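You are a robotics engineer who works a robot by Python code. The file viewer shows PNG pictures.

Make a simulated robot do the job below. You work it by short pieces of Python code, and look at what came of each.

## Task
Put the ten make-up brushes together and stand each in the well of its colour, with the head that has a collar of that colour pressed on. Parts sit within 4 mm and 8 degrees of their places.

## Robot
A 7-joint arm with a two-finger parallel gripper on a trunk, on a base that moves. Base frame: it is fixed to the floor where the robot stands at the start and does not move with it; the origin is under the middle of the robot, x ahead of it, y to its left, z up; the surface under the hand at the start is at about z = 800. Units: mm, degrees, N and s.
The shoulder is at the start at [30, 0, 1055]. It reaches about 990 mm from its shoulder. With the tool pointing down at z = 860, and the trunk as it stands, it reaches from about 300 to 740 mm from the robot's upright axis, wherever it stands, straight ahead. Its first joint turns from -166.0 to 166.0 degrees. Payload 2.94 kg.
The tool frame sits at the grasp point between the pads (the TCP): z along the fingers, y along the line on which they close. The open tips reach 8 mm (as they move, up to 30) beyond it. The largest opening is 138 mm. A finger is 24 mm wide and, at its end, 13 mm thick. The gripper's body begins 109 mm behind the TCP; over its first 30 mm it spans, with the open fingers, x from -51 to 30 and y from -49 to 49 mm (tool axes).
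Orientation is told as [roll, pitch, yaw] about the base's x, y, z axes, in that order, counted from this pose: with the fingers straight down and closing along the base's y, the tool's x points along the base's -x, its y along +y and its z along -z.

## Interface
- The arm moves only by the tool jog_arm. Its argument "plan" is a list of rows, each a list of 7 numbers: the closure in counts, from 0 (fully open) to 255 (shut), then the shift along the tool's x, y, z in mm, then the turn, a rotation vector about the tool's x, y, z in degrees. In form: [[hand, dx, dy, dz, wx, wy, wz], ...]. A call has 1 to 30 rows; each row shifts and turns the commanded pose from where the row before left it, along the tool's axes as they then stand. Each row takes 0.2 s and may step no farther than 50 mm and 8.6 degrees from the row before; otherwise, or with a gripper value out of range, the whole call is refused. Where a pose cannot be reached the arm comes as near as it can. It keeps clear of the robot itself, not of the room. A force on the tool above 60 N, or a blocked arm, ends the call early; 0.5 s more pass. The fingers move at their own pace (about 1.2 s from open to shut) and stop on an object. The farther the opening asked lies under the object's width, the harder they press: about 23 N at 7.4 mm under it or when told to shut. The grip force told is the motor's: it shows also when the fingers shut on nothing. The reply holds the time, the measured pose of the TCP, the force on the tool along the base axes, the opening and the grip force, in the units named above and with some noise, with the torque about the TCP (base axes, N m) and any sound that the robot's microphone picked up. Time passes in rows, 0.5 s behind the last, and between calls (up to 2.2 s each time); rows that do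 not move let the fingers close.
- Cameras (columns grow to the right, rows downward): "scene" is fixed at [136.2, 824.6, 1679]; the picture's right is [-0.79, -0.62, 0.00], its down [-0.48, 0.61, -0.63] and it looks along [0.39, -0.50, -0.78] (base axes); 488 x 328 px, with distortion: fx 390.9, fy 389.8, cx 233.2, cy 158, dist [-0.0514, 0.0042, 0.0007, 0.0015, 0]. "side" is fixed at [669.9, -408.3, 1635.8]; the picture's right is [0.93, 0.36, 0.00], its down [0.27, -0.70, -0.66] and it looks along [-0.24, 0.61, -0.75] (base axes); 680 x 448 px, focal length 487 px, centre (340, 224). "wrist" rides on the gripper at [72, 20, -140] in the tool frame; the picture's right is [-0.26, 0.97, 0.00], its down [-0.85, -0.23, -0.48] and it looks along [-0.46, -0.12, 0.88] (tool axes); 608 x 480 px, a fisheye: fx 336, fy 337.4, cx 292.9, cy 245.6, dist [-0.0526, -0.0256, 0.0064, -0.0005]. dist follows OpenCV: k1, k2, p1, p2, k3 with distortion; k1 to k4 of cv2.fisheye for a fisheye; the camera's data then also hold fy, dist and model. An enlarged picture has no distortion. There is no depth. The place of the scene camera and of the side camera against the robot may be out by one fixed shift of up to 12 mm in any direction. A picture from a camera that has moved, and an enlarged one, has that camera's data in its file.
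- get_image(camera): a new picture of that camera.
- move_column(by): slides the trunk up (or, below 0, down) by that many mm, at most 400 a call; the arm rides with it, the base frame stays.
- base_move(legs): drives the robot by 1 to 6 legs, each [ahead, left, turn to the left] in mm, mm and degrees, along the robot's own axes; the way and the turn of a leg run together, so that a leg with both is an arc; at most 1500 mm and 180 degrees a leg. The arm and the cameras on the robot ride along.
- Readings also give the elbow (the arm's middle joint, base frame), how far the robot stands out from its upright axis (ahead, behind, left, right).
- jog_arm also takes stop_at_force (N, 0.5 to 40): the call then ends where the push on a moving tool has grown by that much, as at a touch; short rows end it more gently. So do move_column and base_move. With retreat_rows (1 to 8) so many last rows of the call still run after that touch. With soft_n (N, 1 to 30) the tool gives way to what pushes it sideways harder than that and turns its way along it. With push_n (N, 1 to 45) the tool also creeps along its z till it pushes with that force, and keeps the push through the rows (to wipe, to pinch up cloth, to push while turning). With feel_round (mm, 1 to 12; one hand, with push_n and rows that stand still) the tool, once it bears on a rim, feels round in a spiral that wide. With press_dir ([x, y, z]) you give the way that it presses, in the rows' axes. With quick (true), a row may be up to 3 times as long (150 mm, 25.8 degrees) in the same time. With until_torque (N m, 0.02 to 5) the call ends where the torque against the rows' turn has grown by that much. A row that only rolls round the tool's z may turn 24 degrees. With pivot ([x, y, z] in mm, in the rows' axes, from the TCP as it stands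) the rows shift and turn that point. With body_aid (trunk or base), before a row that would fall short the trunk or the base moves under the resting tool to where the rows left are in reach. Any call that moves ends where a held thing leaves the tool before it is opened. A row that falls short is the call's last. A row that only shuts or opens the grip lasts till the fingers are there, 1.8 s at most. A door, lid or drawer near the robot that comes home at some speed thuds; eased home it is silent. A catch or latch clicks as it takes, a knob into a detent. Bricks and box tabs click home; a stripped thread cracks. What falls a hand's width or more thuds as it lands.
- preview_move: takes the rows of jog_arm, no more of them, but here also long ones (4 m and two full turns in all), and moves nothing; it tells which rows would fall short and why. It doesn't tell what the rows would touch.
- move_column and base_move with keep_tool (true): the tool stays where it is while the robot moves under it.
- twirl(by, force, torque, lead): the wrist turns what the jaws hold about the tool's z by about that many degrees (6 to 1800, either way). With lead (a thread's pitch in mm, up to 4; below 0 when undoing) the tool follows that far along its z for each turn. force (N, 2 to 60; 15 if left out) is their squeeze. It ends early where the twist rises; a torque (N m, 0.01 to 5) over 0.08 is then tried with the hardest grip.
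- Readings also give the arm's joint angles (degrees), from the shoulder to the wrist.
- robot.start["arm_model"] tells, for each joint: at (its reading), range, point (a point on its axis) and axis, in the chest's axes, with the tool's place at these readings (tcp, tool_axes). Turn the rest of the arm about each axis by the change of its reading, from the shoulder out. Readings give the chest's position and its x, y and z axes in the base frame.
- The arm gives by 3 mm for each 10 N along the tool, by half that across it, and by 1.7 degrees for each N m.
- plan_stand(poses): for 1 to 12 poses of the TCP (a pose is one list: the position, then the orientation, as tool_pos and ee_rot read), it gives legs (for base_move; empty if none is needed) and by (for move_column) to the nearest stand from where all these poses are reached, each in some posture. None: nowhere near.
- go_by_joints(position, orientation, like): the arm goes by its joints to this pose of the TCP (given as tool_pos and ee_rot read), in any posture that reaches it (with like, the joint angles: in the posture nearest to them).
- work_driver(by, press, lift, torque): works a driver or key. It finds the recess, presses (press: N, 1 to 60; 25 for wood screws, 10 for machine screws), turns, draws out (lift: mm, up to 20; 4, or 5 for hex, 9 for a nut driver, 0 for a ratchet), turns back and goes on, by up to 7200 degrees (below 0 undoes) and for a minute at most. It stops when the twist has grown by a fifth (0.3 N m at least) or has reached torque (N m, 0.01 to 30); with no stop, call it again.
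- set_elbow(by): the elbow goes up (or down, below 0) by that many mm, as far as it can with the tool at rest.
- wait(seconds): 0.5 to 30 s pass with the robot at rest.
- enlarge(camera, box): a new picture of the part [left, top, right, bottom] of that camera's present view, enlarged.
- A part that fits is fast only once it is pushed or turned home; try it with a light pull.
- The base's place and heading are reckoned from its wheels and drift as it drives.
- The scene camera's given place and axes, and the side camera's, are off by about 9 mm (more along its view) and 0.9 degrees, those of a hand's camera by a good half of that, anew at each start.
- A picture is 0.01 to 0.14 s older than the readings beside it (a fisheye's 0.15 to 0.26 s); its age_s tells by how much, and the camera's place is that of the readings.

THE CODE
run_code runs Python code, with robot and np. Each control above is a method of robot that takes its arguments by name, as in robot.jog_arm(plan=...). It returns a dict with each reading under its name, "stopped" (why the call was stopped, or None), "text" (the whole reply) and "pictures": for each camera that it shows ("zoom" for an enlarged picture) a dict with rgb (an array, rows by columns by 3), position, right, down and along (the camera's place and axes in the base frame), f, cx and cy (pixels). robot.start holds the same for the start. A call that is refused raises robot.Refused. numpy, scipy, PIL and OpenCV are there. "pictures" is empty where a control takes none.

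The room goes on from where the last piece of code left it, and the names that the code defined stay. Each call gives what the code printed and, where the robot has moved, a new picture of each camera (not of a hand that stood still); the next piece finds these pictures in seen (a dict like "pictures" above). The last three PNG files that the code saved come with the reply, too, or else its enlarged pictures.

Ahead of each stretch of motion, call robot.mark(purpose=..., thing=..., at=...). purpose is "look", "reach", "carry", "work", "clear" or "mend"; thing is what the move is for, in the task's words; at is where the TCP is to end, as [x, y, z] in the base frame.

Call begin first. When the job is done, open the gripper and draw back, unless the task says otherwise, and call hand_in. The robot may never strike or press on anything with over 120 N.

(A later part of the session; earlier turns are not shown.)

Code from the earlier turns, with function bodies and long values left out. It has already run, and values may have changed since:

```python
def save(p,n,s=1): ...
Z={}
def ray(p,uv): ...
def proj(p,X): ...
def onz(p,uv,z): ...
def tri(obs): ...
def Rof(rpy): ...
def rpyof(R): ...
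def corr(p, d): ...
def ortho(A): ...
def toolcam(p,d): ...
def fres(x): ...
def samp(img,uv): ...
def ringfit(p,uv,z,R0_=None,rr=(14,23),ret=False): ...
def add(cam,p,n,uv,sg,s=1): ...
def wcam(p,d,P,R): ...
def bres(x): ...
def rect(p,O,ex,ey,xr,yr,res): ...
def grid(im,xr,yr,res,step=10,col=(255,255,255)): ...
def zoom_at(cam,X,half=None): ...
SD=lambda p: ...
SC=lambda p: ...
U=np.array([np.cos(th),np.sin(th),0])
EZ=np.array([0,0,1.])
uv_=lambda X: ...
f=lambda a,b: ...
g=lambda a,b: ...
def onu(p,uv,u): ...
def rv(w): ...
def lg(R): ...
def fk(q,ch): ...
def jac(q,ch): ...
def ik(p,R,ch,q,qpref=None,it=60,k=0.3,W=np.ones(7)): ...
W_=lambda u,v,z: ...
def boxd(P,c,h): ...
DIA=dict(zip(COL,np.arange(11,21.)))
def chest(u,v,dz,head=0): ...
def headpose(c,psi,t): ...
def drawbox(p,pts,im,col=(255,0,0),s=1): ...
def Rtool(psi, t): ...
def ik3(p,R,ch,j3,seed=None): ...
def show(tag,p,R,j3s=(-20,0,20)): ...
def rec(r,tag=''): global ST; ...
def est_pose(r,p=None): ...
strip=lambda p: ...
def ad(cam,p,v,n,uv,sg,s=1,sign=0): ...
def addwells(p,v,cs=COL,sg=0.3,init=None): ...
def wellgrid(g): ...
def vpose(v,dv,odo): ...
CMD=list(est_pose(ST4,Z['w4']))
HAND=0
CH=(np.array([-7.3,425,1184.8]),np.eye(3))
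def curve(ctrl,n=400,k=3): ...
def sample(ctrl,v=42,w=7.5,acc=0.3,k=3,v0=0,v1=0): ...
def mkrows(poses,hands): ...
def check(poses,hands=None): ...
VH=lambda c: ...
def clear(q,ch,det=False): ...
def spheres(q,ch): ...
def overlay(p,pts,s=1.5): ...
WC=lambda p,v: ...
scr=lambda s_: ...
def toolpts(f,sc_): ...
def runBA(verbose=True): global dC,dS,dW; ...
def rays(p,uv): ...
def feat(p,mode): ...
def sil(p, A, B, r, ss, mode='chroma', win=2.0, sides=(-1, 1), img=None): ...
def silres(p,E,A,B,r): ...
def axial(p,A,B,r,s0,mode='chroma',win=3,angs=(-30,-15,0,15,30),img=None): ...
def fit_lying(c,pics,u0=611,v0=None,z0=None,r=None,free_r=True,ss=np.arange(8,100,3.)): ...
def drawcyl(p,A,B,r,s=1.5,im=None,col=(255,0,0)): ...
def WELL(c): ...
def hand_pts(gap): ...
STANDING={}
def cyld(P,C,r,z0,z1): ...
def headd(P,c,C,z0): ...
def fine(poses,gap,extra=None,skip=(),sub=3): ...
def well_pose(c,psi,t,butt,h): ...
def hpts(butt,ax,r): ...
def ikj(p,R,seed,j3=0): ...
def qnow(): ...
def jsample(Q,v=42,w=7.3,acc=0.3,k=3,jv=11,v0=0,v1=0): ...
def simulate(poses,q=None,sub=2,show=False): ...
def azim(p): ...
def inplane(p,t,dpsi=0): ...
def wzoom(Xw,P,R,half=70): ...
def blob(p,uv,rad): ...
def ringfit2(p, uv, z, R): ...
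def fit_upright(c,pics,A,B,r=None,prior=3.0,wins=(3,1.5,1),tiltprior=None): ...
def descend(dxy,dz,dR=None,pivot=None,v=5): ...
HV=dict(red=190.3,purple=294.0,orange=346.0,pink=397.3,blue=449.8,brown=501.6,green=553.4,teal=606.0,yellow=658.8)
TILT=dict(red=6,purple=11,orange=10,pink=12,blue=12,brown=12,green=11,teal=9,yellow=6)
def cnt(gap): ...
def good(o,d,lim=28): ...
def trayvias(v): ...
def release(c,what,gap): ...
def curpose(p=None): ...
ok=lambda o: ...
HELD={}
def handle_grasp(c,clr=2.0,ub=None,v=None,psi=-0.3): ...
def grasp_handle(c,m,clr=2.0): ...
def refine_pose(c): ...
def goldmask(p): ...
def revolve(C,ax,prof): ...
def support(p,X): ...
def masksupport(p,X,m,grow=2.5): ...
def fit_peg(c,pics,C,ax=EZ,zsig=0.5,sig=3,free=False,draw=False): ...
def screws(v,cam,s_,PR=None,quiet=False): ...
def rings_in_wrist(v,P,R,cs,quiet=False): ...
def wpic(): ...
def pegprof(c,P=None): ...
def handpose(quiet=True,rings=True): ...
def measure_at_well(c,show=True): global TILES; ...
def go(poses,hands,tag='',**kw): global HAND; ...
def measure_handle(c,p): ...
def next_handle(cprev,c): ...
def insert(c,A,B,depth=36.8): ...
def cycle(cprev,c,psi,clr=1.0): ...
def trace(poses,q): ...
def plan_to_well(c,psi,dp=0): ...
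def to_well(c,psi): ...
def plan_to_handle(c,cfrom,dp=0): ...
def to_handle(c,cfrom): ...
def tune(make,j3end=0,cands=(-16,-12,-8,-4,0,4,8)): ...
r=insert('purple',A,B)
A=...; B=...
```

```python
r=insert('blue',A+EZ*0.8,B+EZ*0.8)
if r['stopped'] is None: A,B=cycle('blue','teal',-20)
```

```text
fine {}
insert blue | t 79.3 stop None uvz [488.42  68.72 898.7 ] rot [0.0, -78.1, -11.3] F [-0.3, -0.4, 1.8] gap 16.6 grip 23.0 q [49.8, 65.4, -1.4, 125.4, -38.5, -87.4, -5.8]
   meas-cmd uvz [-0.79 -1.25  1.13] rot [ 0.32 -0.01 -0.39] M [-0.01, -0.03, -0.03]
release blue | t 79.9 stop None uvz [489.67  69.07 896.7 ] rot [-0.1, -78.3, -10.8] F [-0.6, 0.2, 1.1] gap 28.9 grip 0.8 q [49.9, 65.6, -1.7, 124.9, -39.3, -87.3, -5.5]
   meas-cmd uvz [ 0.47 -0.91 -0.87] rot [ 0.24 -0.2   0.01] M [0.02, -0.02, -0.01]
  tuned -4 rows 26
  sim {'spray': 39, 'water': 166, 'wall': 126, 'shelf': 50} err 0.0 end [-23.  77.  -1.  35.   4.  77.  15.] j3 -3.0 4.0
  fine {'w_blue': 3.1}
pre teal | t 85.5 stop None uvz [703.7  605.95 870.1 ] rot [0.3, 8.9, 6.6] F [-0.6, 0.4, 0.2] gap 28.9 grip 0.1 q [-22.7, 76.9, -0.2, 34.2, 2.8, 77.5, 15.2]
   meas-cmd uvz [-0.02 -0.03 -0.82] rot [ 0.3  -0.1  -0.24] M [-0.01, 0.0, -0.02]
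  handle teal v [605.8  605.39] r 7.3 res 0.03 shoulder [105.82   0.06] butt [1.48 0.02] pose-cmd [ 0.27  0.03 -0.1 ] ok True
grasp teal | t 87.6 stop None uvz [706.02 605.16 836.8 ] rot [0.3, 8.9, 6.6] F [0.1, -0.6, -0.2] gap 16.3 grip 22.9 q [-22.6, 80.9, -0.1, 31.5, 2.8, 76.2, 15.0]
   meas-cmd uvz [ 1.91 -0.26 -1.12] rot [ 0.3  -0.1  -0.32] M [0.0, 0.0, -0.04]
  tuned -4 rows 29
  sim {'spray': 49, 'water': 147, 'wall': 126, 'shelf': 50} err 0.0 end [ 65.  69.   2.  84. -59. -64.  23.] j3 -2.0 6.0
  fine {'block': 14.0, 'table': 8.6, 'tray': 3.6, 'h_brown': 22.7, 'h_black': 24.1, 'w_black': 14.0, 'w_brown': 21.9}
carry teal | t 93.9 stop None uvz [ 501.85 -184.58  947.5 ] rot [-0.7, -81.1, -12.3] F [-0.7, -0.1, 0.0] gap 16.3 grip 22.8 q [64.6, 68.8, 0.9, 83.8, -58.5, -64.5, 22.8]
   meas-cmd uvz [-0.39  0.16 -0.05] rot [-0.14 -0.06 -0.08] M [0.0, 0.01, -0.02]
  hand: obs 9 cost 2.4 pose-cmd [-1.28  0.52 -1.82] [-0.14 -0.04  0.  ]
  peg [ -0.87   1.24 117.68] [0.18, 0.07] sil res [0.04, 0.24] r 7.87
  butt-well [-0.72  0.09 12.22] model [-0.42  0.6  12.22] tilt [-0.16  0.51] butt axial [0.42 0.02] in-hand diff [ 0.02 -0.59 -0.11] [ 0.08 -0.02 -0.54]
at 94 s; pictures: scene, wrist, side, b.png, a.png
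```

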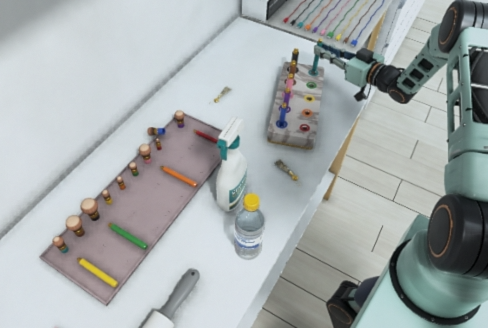

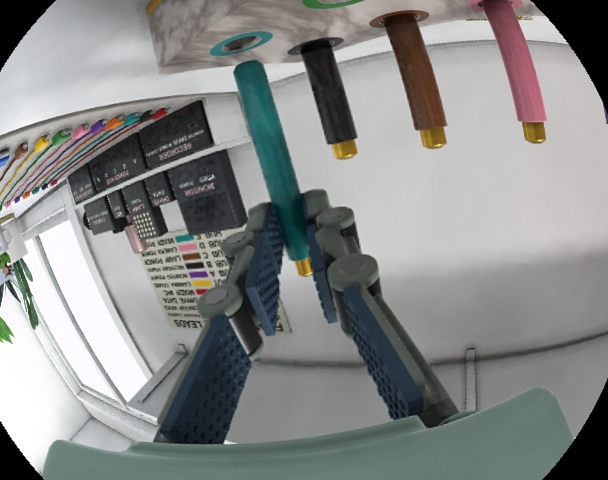

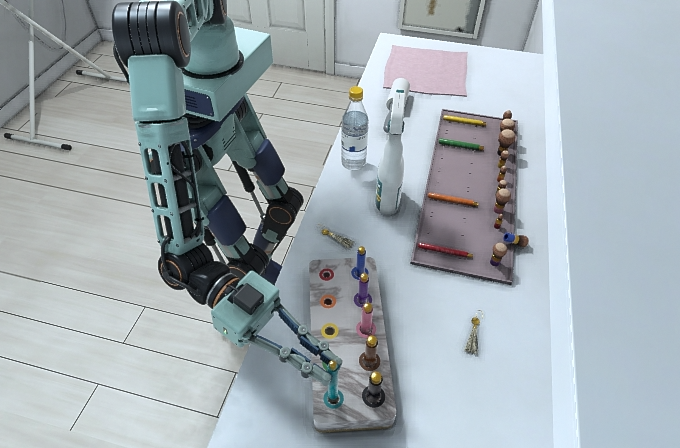

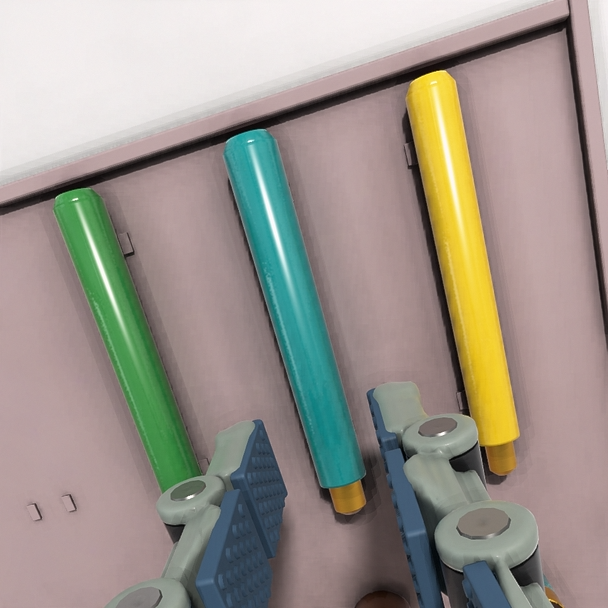

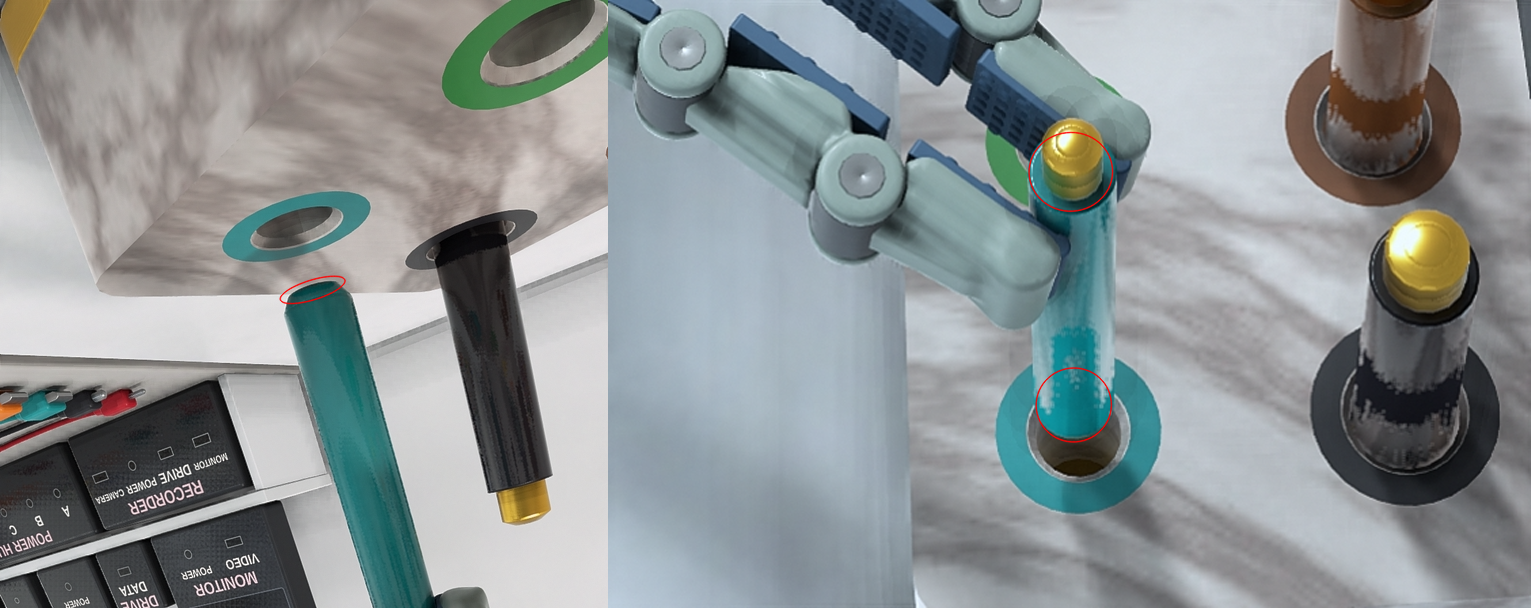

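```python
def plan_to_well(c,psi,dp=0):
    t=TILT[c];pre,Rw=well_pose(c,psi,t,HELD['butt'],14);qa=qnow();p0,R0_=CMD;Wf=WELL(c)
    pre=pre+W_(1.0,-0.5,0.5)
    qe=ikj(pre,Rw,[59,75,0,90,-55,-70,15]);near=np.clip((uv_(Wf)[1]+120)/180,0,1)
    Q=[qa,ikj(p0+EZ*60,Rtool(-0.3,87+t),qa,qa[2]*.7)]+trayvias(HV[c])[::-1]+[inplane(W_(720,min(175,HV[c]-40),975),68,6+dp/2),inplane(W_((uv_(Wf)[0]+740)/2,(uv_(Wf)[1]+130)/2,1045),24+10*near,dp),inplane(Wf+EZ*205-U*20,t-3+6*near,14+dp/2),ikj(pre+EZ*50,Rw,qe),qe]
    return jsample(Q,v=46,w=7.8,jv=12)
def plan_to_handle(c,cfrom,dp=0):
    pg,Rg,zc=handle_grasp(c);pre=pg+EZ*32;qa=qnow();p0,R0_=CMD;Wf=WELL(cfrom);near=np.clip((uv_(Wf)[1]+120)/180,0,1)
    h=R0_[:,2]*[1,1,0];h/=np.linalg.norm(h)
    qp=ikj(pre,Rg,[0,75,0,45,0,75,0])
    Q=[qa,ikj(p0+EZ*80-h*8,R0_,qa,qa[2]),inplane(Wf+EZ*180-U*20,6+8*near,14+dp/2),inplane(W_((uv_(Wf)[0]+740)/2,(uv_(Wf)[1]+130)/2,1025),22+10*near,dp),inplane(W_(720,min(175,HV[c]-40),970),68,6+dp/2)]+trayvias(HV[c])+[ikj(pre+EZ*40,Rtool(-0.35,88+TILT[c]),qp),qp]
    return jsample(Q,v=46,w=7.8,jv=12)
r=insert('teal',A+EZ*0.5,B+EZ*0.5)
if r['stopped'] is None: A,B=cycle('teal','green',-20)
```

```text
fine {}
insert teal | t 96.2 stop None uvz [ 502.78 -185.2   897.1 ] rot [1.3, -80.8, -14.2] F [1.0, 0.5, -0.7] gap 16.3 grip 22.9 q [65.2, 75.5, 1.9, 78.5, -58.8, -64.3, 21.4]
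   meas-cmd uvz [-0.35  0.16 -1.01] rot [-0.04  0.02 -0.01] M [0.01, 0.04, -0.03]
release teal | t 96.8 stop None uvz [ 502.88 -185.21  897.2 ] rot [1.5, -80.6, -14.4] F [-0.4, 0.5, 0.3] gap 28.3 grip 0.0 q [65.2, 75.5, 1.9, 78.6, -58.7, -64.3, 21.5]
   meas-cmd uvz [-0.25  0.14 -0.91] rot [ 0.06  0.19 -0.01] M [-0.02, 0.0, 0.02]
  tuned 0 rows 25
  sim {'spray': 49, 'water': 159, 'wall': 116, 'shelf': 52} err 0.0 end [-18.  76.   0.  36.   2.  79.  11.] j3 -2.0 8.0
  fine {'w_teal': 4.8}
pre green | t 102.4 stop None uvz [705.33 551.83 872.8 ] rot [0.1, 10.8, 6.6] F [-0.6, 0.7, -0.7] gap 28.3 grip 0.1 q [-17.7, 75.9, 1.8, 35.9, 0.6, 78.8, 11.5]
   meas-cmd uvz [ 0.72 -1.54  1.65] rot [ 0.1  -0.2  -0.21] M [-0.02, 0.02, -0.04]
  handle green v [552.21 551.54] r 6.96 res 0.03 shoulder [106.05   0.06] butt [0.79 0.02] pose-cmd [ 0.53 -0.51  0.39] ok True
grasp green | t 104.4 stop None uvz [704.86 552.09 838.6 ] rot [0.2, 10.8, 6.6] F [-1.1, 0.3, 0.1] gap 14.9 grip 22.6 q [-17.6, 79.7, 1.8, 33.7, 0.5, 77.2, 11.3]
   meas-cmd uvz [-0.08 -0.06  0.45] rot [ 0.19 -0.2  -0.16] M [0.01, 0.0, -0.05]
  tuned -4 rows 25
  sim {'spray': 47, 'water': 141, 'wall': 116, 'shelf': 52} err 0.0 end [ 63.  62.  -2.  99. -55. -69.  16.] j3 -2.0 3.0
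  fine {'block': 14.5, 'table': 8.8, 'tray': 3.8, 'h_black': 20.8}
carry green | t 109.8 stop None uvz [ 481.33 -125.99  947.6 ] rot [0.7, -78.8, -13.6] F [0.0, -0.6, 0.5] gap 14.9 grip 23.1 q [63.0, 62.5, -1.0, 98.9, -55.1, -68.2, 16.2]
   meas-cmd uvz [-1.36  0.18 -1.46] rot [ 0.2   0.14 -0.01] M [0.02, -0.02, 0.0]
  hand: obs 9 cost 5.9 pose-cmd [-1.15  0.19 -1.39] [ 0.05 -0.15  0.04]
  peg [  0.5   -0.57 117.65] [0.14, 0.16] sil res [0.08, 0.07] r 7.62
  butt-well [-0.1   0.11 13.16] model [ 0.09 -0.22 13.16] tilt [ 0.11 -0.48] butt axial [0.64 0.07] in-hand diff [ 0.06  0.24 -0.29] [-0.08 -0.35  0.42]
at 110 s; pictures: scene, wrist, side, b.png, a.png
```

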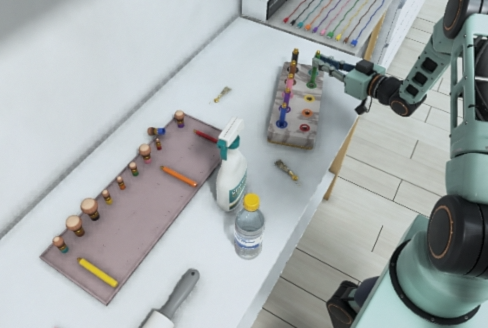

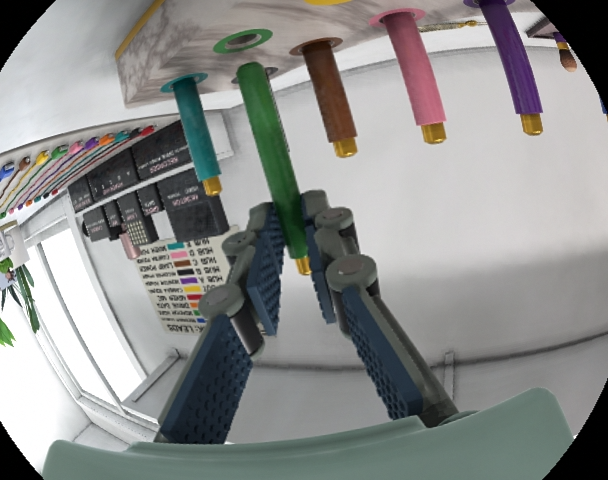

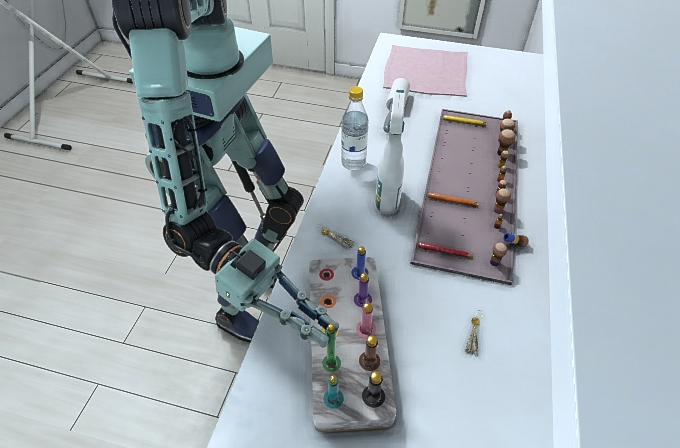

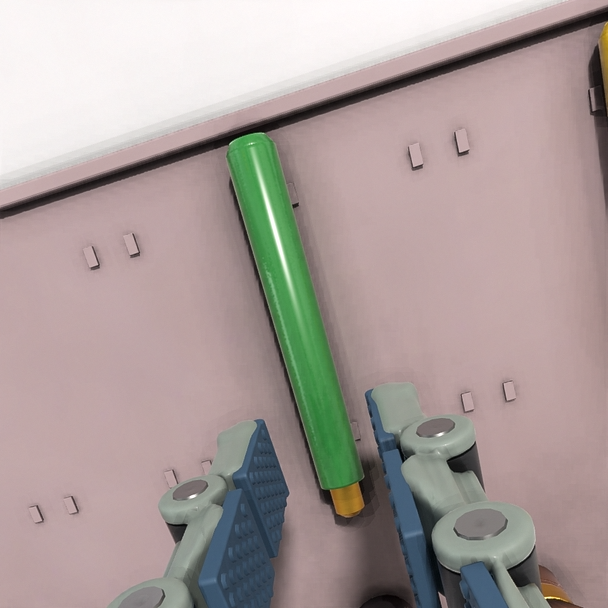

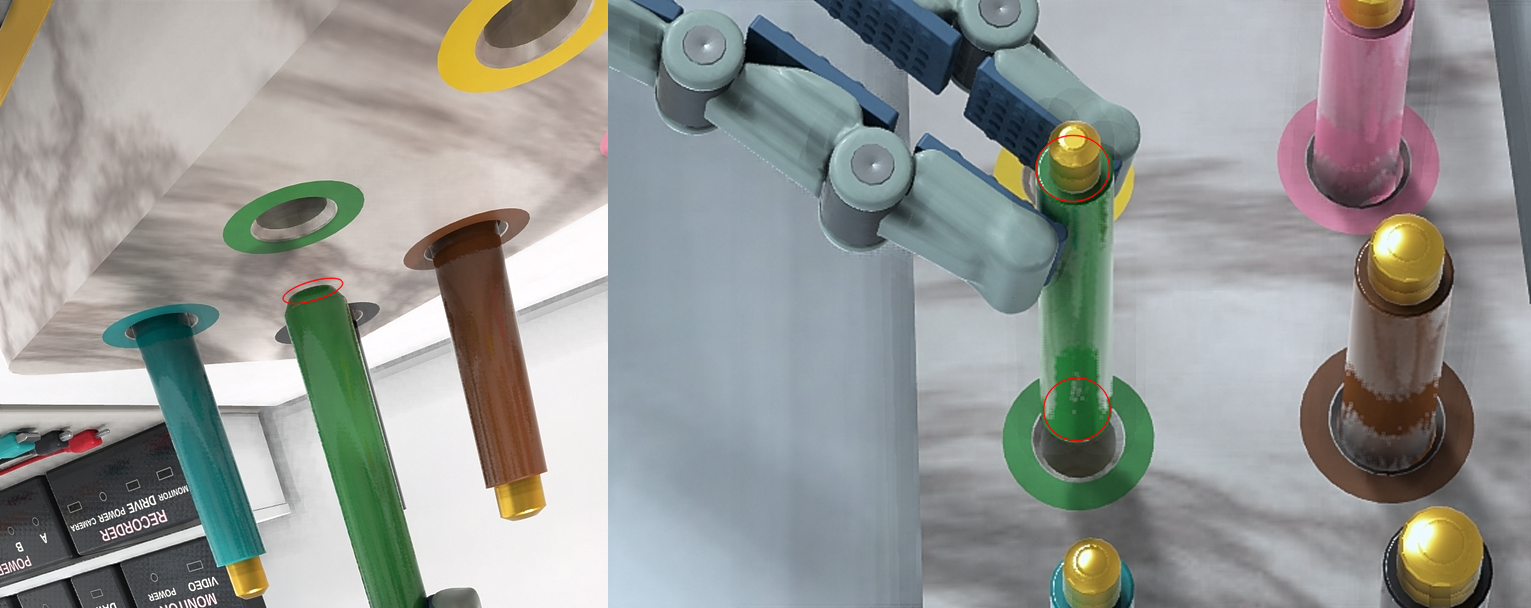

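```python
r=insert('green',A+EZ*0.5,B+EZ*0.5)
if r['stopped'] is None: A,B=cycle('green','yellow',-14,0.9)
```

```text
fine {}
insert green | t 112.4 stop None uvz [ 483.08 -126.51  897.5 ] rot [-1.0, -79.2, -12.0] F [-0.9, -0.4, -0.2] gap 14.9 grip 22.6 q [63.1, 70.0, -0.8, 94.1, -54.0, -70.0, 13.3]
   meas-cmd uvz [ 0.4  -0.73 -1.03] rot [ 0.04 -0.06 -0.07] M [0.03, 0.01, -0.01]
release green | t 113.0 stop None uvz [ 483.06 -126.61  897.5 ] rot [-0.9, -79.2, -12.0] F [1.0, -0.9, -0.5] gap 26.9 grip 0.0 q [63.2, 69.9, -0.8, 94.1, -54.0, -70.0, 13.3]
   meas-cmd uvz [ 0.39 -0.83 -1.03] rot [ 0.06 -0.07  0.02] M [0.01, 0.0, 0.02]
  tuned 0 rows 27
  sim {'spray': 47, 'water': 174, 'wall': 141, 'shelf': 50} err 0.0 end [-27.  77.  -0.  33.   2.  75.  20.] j3 -2.0 7.0
  fine {'w_green': 3.9}
pre yellow | t 118.9 stop None uvz [703.97 657.51 870.9 ] rot [0.1, 5.9, 6.4] F [0.8, 0.2, 0.0] gap 26.9 grip 0.1 q [-26.8, 77.1, 1.1, 33.3, 1.0, 75.2, 20.3]
   meas-cmd uvz [ 1.36 -1.28  0.41] rot [ 0.1 -0.1 -0.4] M [0.01, -0.01, 0.0]
  handle yellow v [658.07 657.43] r 6.67 res 0.03 shoulder [107.24   0.09] butt [2.09 0.15] pose-cmd [ 0.49 -0.59 -0.2 ] ok True
grasp yellow | t 120.9 stop None uvz [706.12 657.75 838.1 ] rot [0.1, 5.9, 6.4] F [-0.3, 0.0, 0.0] gap 13.9 grip 23.0 q [-26.8, 81.7, 1.1, 29.4, 1.0, 74.4, 20.1]
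   meas-cmd uvz [ 1.87 -0.38  0.71] rot [ 0.1  -0.1  -0.35] M [0.01, 0.06, -0.01]
  tuned 0 rows 27
  sim {'spray': 46, 'water': 154, 'wall': 140, 'shelf': 50} err 0.0 end [ 67.  64.   0. 105. -61. -78.  10.] j3 -1.0 8.0
  fine {'block': 14.5, 'table': 8.8, 'tray': 3.8, 'w_pink': 23.9}
carry yellow | t 126.8 stop None uvz [462.94 -70.5  946.7 ] rot [-1.7, -83.9, -5.2] F [-1.1, -0.3, -0.7] gap 13.9 grip 23.1 q [66.1, 64.2, -0.3, 104.5, -60.9, -78.6, 9.9]
   meas-cmd uvz [-0.17 -0.88 -0.11] rot [-0.15  0.14  0.02] M [-0.02, -0.03, 0.0]
  hand: obs 9 cost 3.4 pose-cmd [-1.1  -0.31 -1.66] [-0.18  0.11  0.1 ]
  peg [  0.49  -1.26 113.98] [0.15, 0.19] sil res [0.03, 0.05] r 6.94
  butt-well [ 0.14 -1.06 12.82] model [-0.27 -1.04 12.82] tilt [0.23 0.01] butt axial [-0.53  0.01] in-hand diff [-0.04  0.09  0.39] [-0.07 -0.18  0.67]
at 127 s; pictures: scene, wrist, side, b.png, a.png
```

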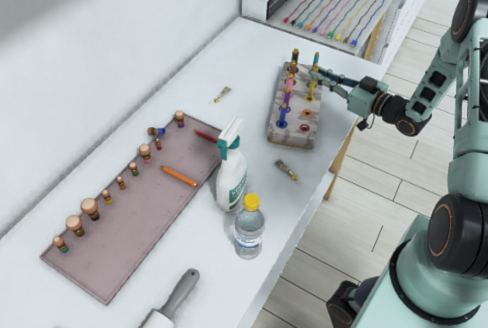

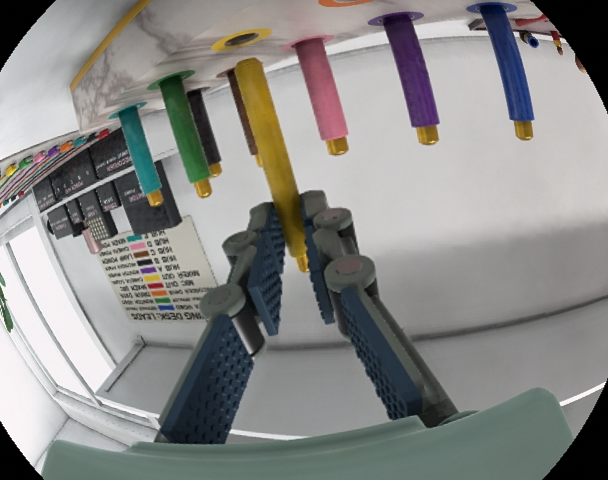

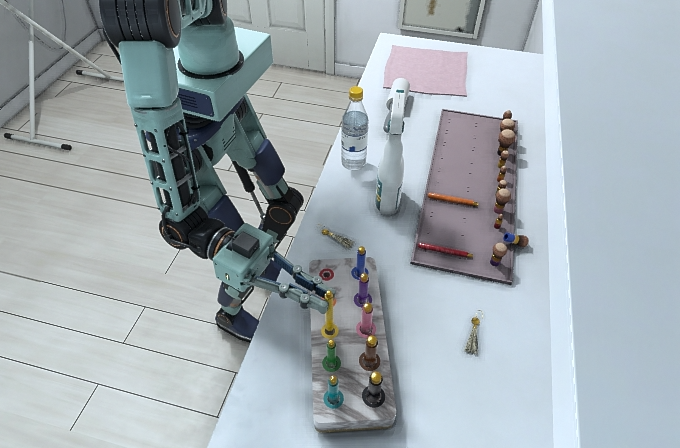

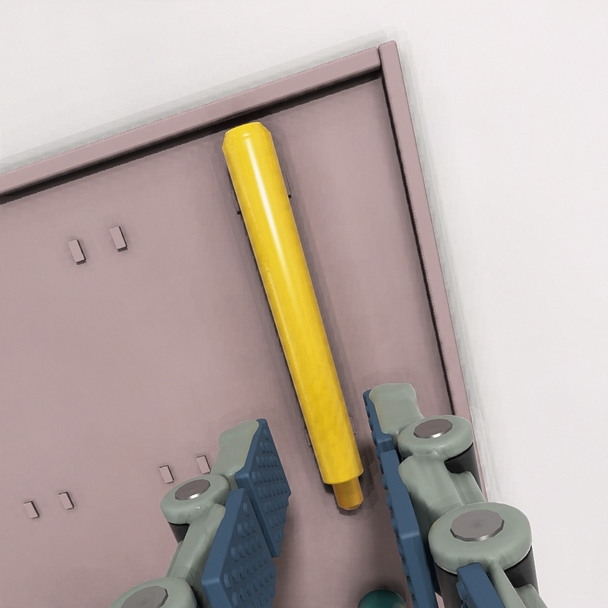

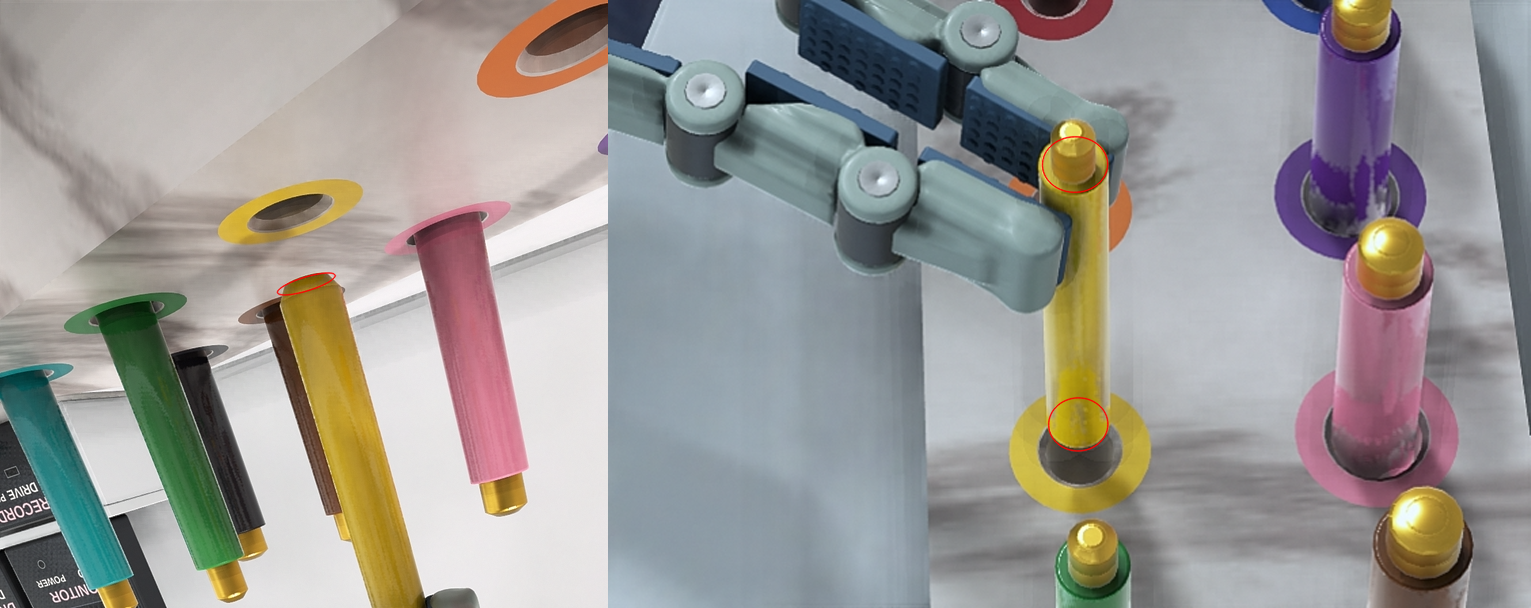

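```python
r=insert('yellow',A,B)
if r['stopped'] is None: A,B=cycle('yellow','orange',-20,0.8)
```

```text
fine {}
insert yellow | t 129.1 stop None uvz [463.23 -68.12 897.  ] rot [0.9, -84.5, -8.0] F [0.0, -0.3, -0.1] gap 13.9 grip 21.9 q [66.2, 71.9, -0.1, 99.3, -60.4, -80.1, 7.8]
   meas-cmd uvz [ 0.49  0.45 -0.14] rot [-0.04 -0.37 -0.2 ] M [-0.06, 0.01, 0.01]
release yellow | t 129.7 stop None uvz [463.36 -67.93 896.9 ] rot [0.8, -84.5, -7.9] F [0.1, -0.8, -0.2] gap 25.1 grip 0.0 q [66.2, 71.9, -0.1, 99.4, -60.4, -80.0, 7.8]
   meas-cmd uvz [ 0.62  0.64 -0.24] rot [-0.05 -0.37 -0.2 ] M [0.01, -0.01, -0.01]
  tuned 4 rows 20
  sim {'spray': 51, 'water': 176, 'wall': 122, 'shelf': 61} err 0.0 end [-1. 71.  1. 45. -2. 73. -5.] j3 -1.0 8.0
  fine {'w_yellow': 3.8}
pre orange | t 134.2 stop None uvz [703.42 345.29 871.4 ] rot [0.0, 10.0, 6.7] F [0.5, 1.3, 0.2] gap 25.1 grip 0.2 q [-0.3, 71.2, 1.7, 45.9, -2.7, 72.8, -4.7]
   meas-cmd uvz [-0.27 -0.69  0.36] rot [-0.   -0.   -0.09] M [0.01, -0.02, -0.05]
  handle orange v [346.4  345.82] r 6.1 res 0.02 shoulder [106.08   0.05] butt [1.13 0.02] pose-cmd [-0.05  0.   -0.27] ok True
grasp orange | t 135.9 stop None uvz [705.19 345.77 839.1 ] rot [0.0, 10.0, 6.7] F [0.8, 1.0, -0.7] gap 13.0 grip 22.6 q [-0.4, 75.1, 1.6, 43.4, -2.7, 71.3, -4.7]
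   meas-cmd uvz [ 0.59 -0.12  1.26] rot [ 0.    0.   -0.08] M [0.0, -0.03, -0.02]
  tuned 0 rows 20
  sim {'spray': 49, 'water': 157, 'wall': 121, 'shelf': 61} err 0.0 end [ 63.  58.  -1. 122. -50. -81.  -0.] j3 -1.0 6.0
  fine {'block': 14.5, 'table': 8.6, 'tray': 3.6, 'h_pink': 23.2, 'w_purple': 19.4}
carry orange | t 140.3 stop None uvz [444.25  -7.71 948.7 ] rot [-0.4, -79.7, -12.8] F [0.1, 0.3, -1.0] gap 13.0 grip 23.1 q [62.1, 58.0, -1.4, 122.7, -49.8, -81.2, 0.2]
   meas-cmd uvz [ 0.34  0.01 -0.03] rot [ 0.04  0.31 -0.29] M [0.03, -0.01, -0.01]
  hand: obs 9 cost 5.0 pose-cmd [-1.08  0.47 -1.1 ] [-0.07  0.07 -0.09]
  peg [  0.17  -0.43 117.99] [0.11, 0.26] sil res [0.05, 0.08] r 6.34
  butt-well [-0.33 -0.45 13.38] model [-0.21 -0.17 13.38] tilt [0.28 0.07] butt axial [0.11 0.02] in-hand diff [ 0.   -0.31 -0.01] [-0.06 -0.18  0.35]
at 140 s; pictures: scene, wrist, side, b.png, a.png
```

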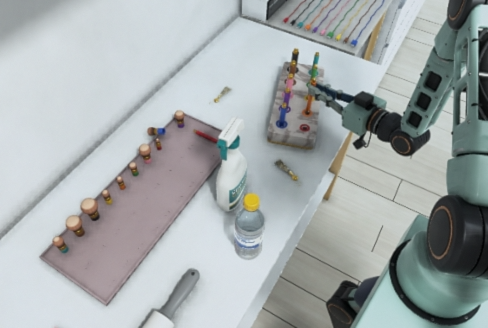

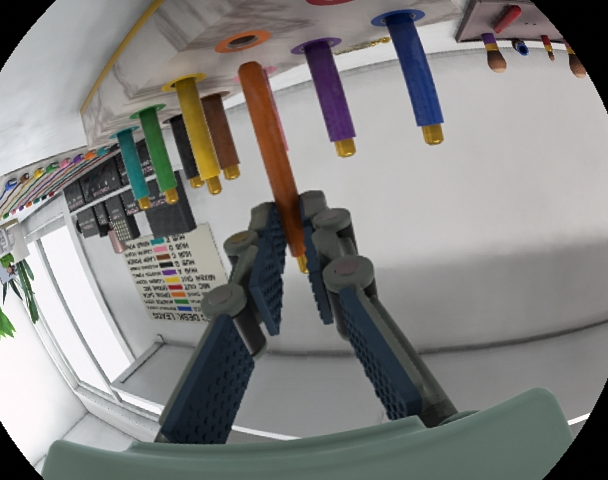

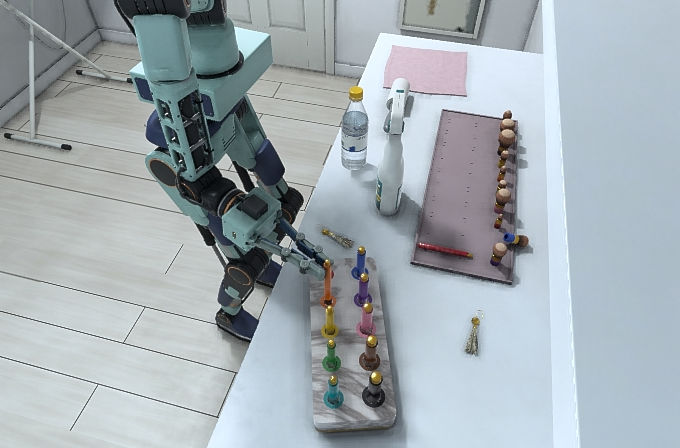

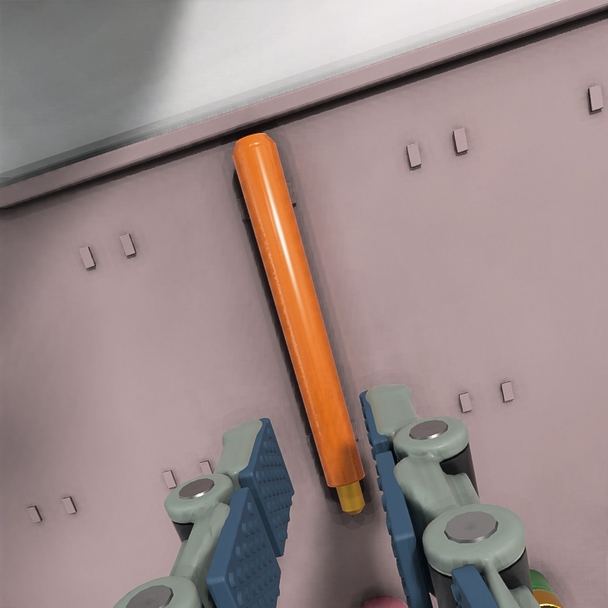

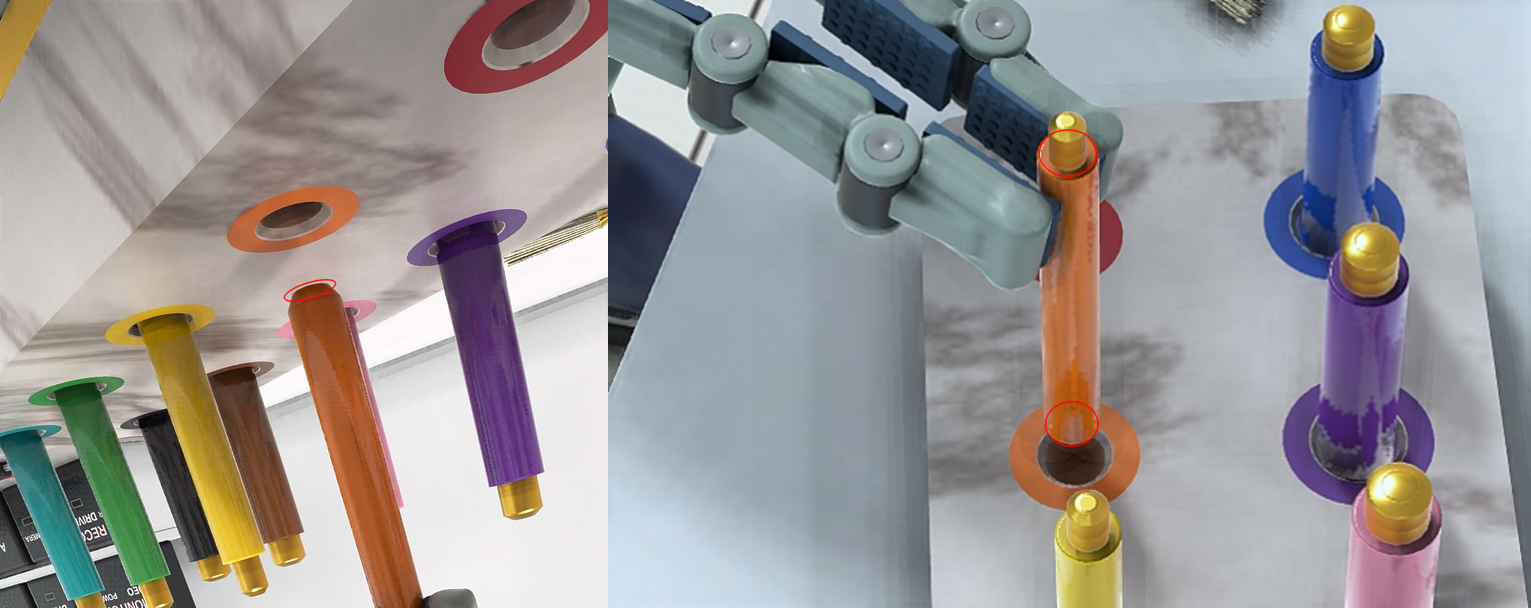

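```python
def reach_ok(ps):
    t=robot.preview_move(plan=mkrows(ps,HAND))['text']
    if 'every row is in reach' not in t: print(t)
    return 'every row is in reach' in t
def plan_to_well(c,psi,dp=0):
    t=TILT[c];pre,Rw=well_pose(c,psi,t,HELD['butt'],14);qa=qnow();p0,R0_=CMD;Wf=WELL(c)
    pre=pre+W_(1.0,0,0.5)
    qe=ikj(pre,Rw,[59,75,0,90,-55,-70,15])
    Q=[qa,ikj(p0+EZ*60,Rtool(-0.3,87+t),qa,qa[2]*.7),inplane(W_(690,160,990),66,6+dp/2),inplane(W_(590,90,1060),34,dp),inplane(Wf+EZ*205-U*20,12,16+dp/2),ikj(pre+EZ*50,Rw,qe),qe]
    return jsample(Q,v=46,w=7.8,jv=12)
def to_well(c,psi):
    ps=tune(lambda dp:plan_to_well(c,psi,dp));o=simulate(ps);d=fine(ps,DIA[c]+.5,hpts(HELD['butt'],HELD['ax'],DIA[c]/2))
    assert good(o,d) and len(ps)<=30 and min(v for k,v in d.items() if k not in('tray','table'))>6 and reach_ok(ps),'path'
    robot.mark(purpose='carry',thing=c+' handle',at=(ps[-1][0]-EZ*51).round().tolist())
    return go(ps,255,'carry '+c)
r=insert('orange',A,B)
if r['stopped'] is None: A,B=cycle('orange','red',-12,0.7)
```

```text
fine {}
insert orange | t 142.8 stop None uvz [443.84  -7.76 899.1 ] rot [1.8, -80.3, -14.9] F [0.2, 0.1, 1.8] gap 13.0 grip 22.5 q [62.4, 66.6, -1.1, 117.4, -49.5, -83.6, -2.2]
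   meas-cmd uvz [-0.1  -0.42  0.61] rot [ 0.14 -0.22 -0.22] M [-0.01, -0.05, -0.01]
release orange | t 143.4 stop None uvz [444.12  -6.29 896.4 ] rot [1.7, -80.2, -14.7] F [0.2, -0.1, 0.7] gap 24.1 grip 0.0 q [62.4, 66.9, -1.1, 117.3, -49.4, -83.7, -2.3]
   meas-cmd uvz [ 0.18  1.05 -2.09] rot [ 0.16 -0.12 -0.12] M [0.0, 0.01, 0.0]
  tuned 0 rows 19
  sim {'spray': 72, 'water': 188, 'wall': 143, 'shelf': 82} err 0.0 end [ 12.  75.  -1.  37.  -1.  73. -19.] j3 -2.0 7.0
  fine {'w_orange': 3.2}
pre red | t 147.7 stop None uvz [702.13 189.96 870.3 ] rot [0.1, 5.7, 6.8] F [1.4, 0.4, -0.4] gap 24.1 grip 0.1 q [12.0, 74.9, -0.5, 38.0, -1.4, 72.5, -18.5]
   meas-cmd uvz [ 0.82 -0.33 -0.19] rot [ 0.1 -0.3 -0. ] M [0.01, -0.01, 0.01]
  handle red v [190.47 189.68] r 5.54 res 0.03 shoulder [105.6    0.06] butt [1.17 1.19] pose-cmd [-0.16 -0.16 -0.38] ok True
grasp red | t 149.8 stop None uvz [701.02 190.   836.9 ] rot [0.2, 5.8, 6.8] F [0.2, -0.5, 0.4] gap 12.3 grip 22.6 q [12.0, 78.7, -0.5, 35.7, -1.4, 71.1, -18.4]
   meas-cmd uvz [-0.9   0.02 -0.29] rot [ 0.2  -0.2   0.12] M [0.02, -0.02, 0.04]
  tuned 0 rows 19
  sim {'spray': 50, 'water': 172, 'wall': 143, 'shelf': 79} err 0.0 end [ 70.  61.   2. 125. -63. -86.  -7.] j3 -1.0 10.0
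  fine {'block': 14.5, 'table': 8.6, 'tray': 3.6, 'h_purple': 22.6}
carry red | t 154.1 stop None uvz [423.29  49.01 947.2 ] rot [0.7, -83.8, -6.0] F [0.2, 0.5, 0.6] gap 12.3 grip 23.0 q [69.9, 61.2, 2.2, 125.7, -63.0, -85.2, -7.0]
   meas-cmd uvz [-0.71  0.58  0.3 ] rot [ 0.12  0.18 -0.4 ] M [-0.01, 0.01, -0.01]
  hand: obs 9 cost 4.2 pose-cmd [-0.62  0.97 -1.13] [ 0.15  0.23 -0.09]
  peg [  1.7   -0.13 122.23] [0.44, 0.62] sil res [0.03, 0.08] r 5.89
  butt-well [-0.21  1.4  13.26] model [ 0.02  1.15 13.26] tilt [ 0.37 -0.42] butt axial [0.61 0.01] in-hand diff [ 0.03  0.19 -0.27] [-0.01 -0.24  0.08]
at 154 s; pictures: scene, wrist, side, b.png, a.png
```

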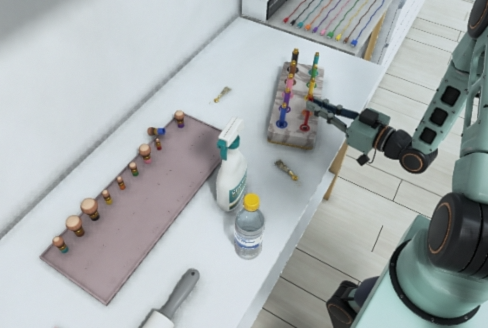

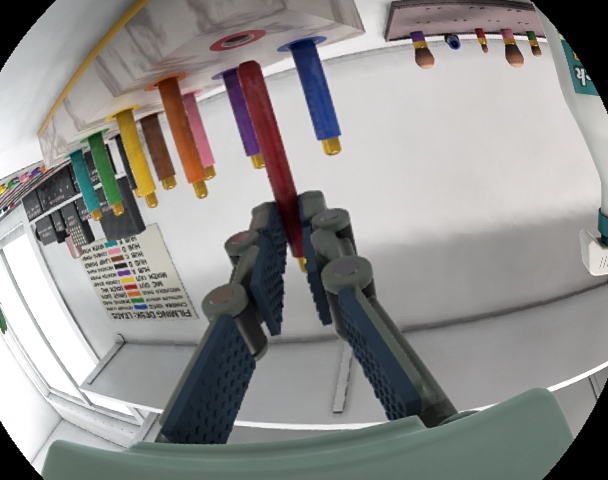

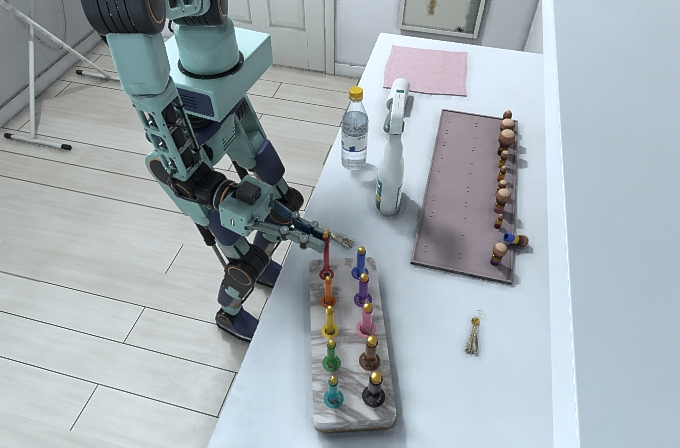

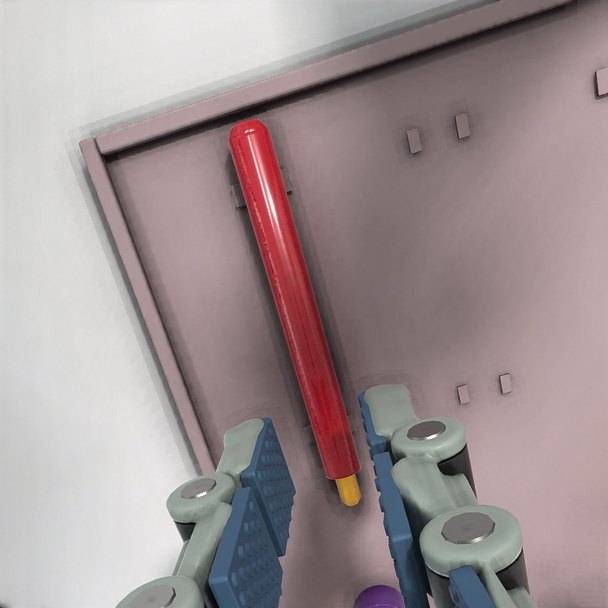

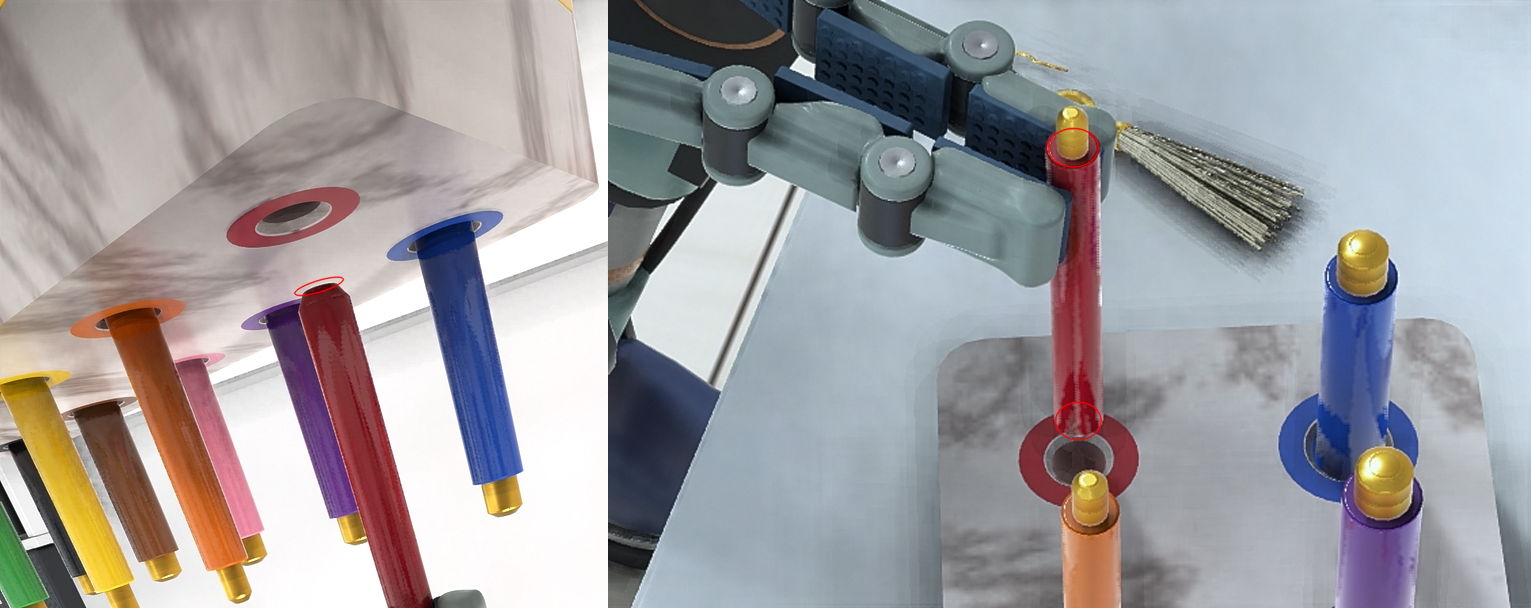

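```python
r=insert('red',A+EZ*0.3,B+EZ*0.3)
if r['stopped'] is None:
    r=release('red','handle',DIA['red']+14);STANDING['red']='bare'
Z['bh1']=zoom_at('side',W_(810,245,815));Z['bh2']=zoom_at('scene',W_(810,245,815))
save(Z['bh1'],'a.png',2);save(Z['bh2'],'b.png',2.5)
```

```text
fine {}
insert red | t 156.6 stop None uvz [424.06  47.1  894.6 ] rot [-2.2, -84.3, -2.8] F [1.1, 1.4, 0.6] gap 12.3 grip 23.0 q [69.9, 70.3, 1.9, 119.5, -63.3, -87.0, -9.8]
   meas-cmd uvz [ 0.22 -0.36 -1.83] rot [-0.03 -0.03 -0.08] M [0.02, 0.0, 0.04]
release red | t 157.2 stop None uvz [424.06  47.1  894.6 ] rot [-2.4, -84.1, -2.9] F [-0.3, -0.1, -0.1] gap 25.0 grip 0.0 q [69.9, 70.2, 1.9, 119.6, -63.3, -86.9, -9.9]
   meas-cmd uvz [ 0.22 -0.36 -1.83] rot [-0.01  0.17 -0.38] M [-0.03, -0.01, 0.0]
at 157 s; pictures: scene, wrist, side, a.png, b.png
```

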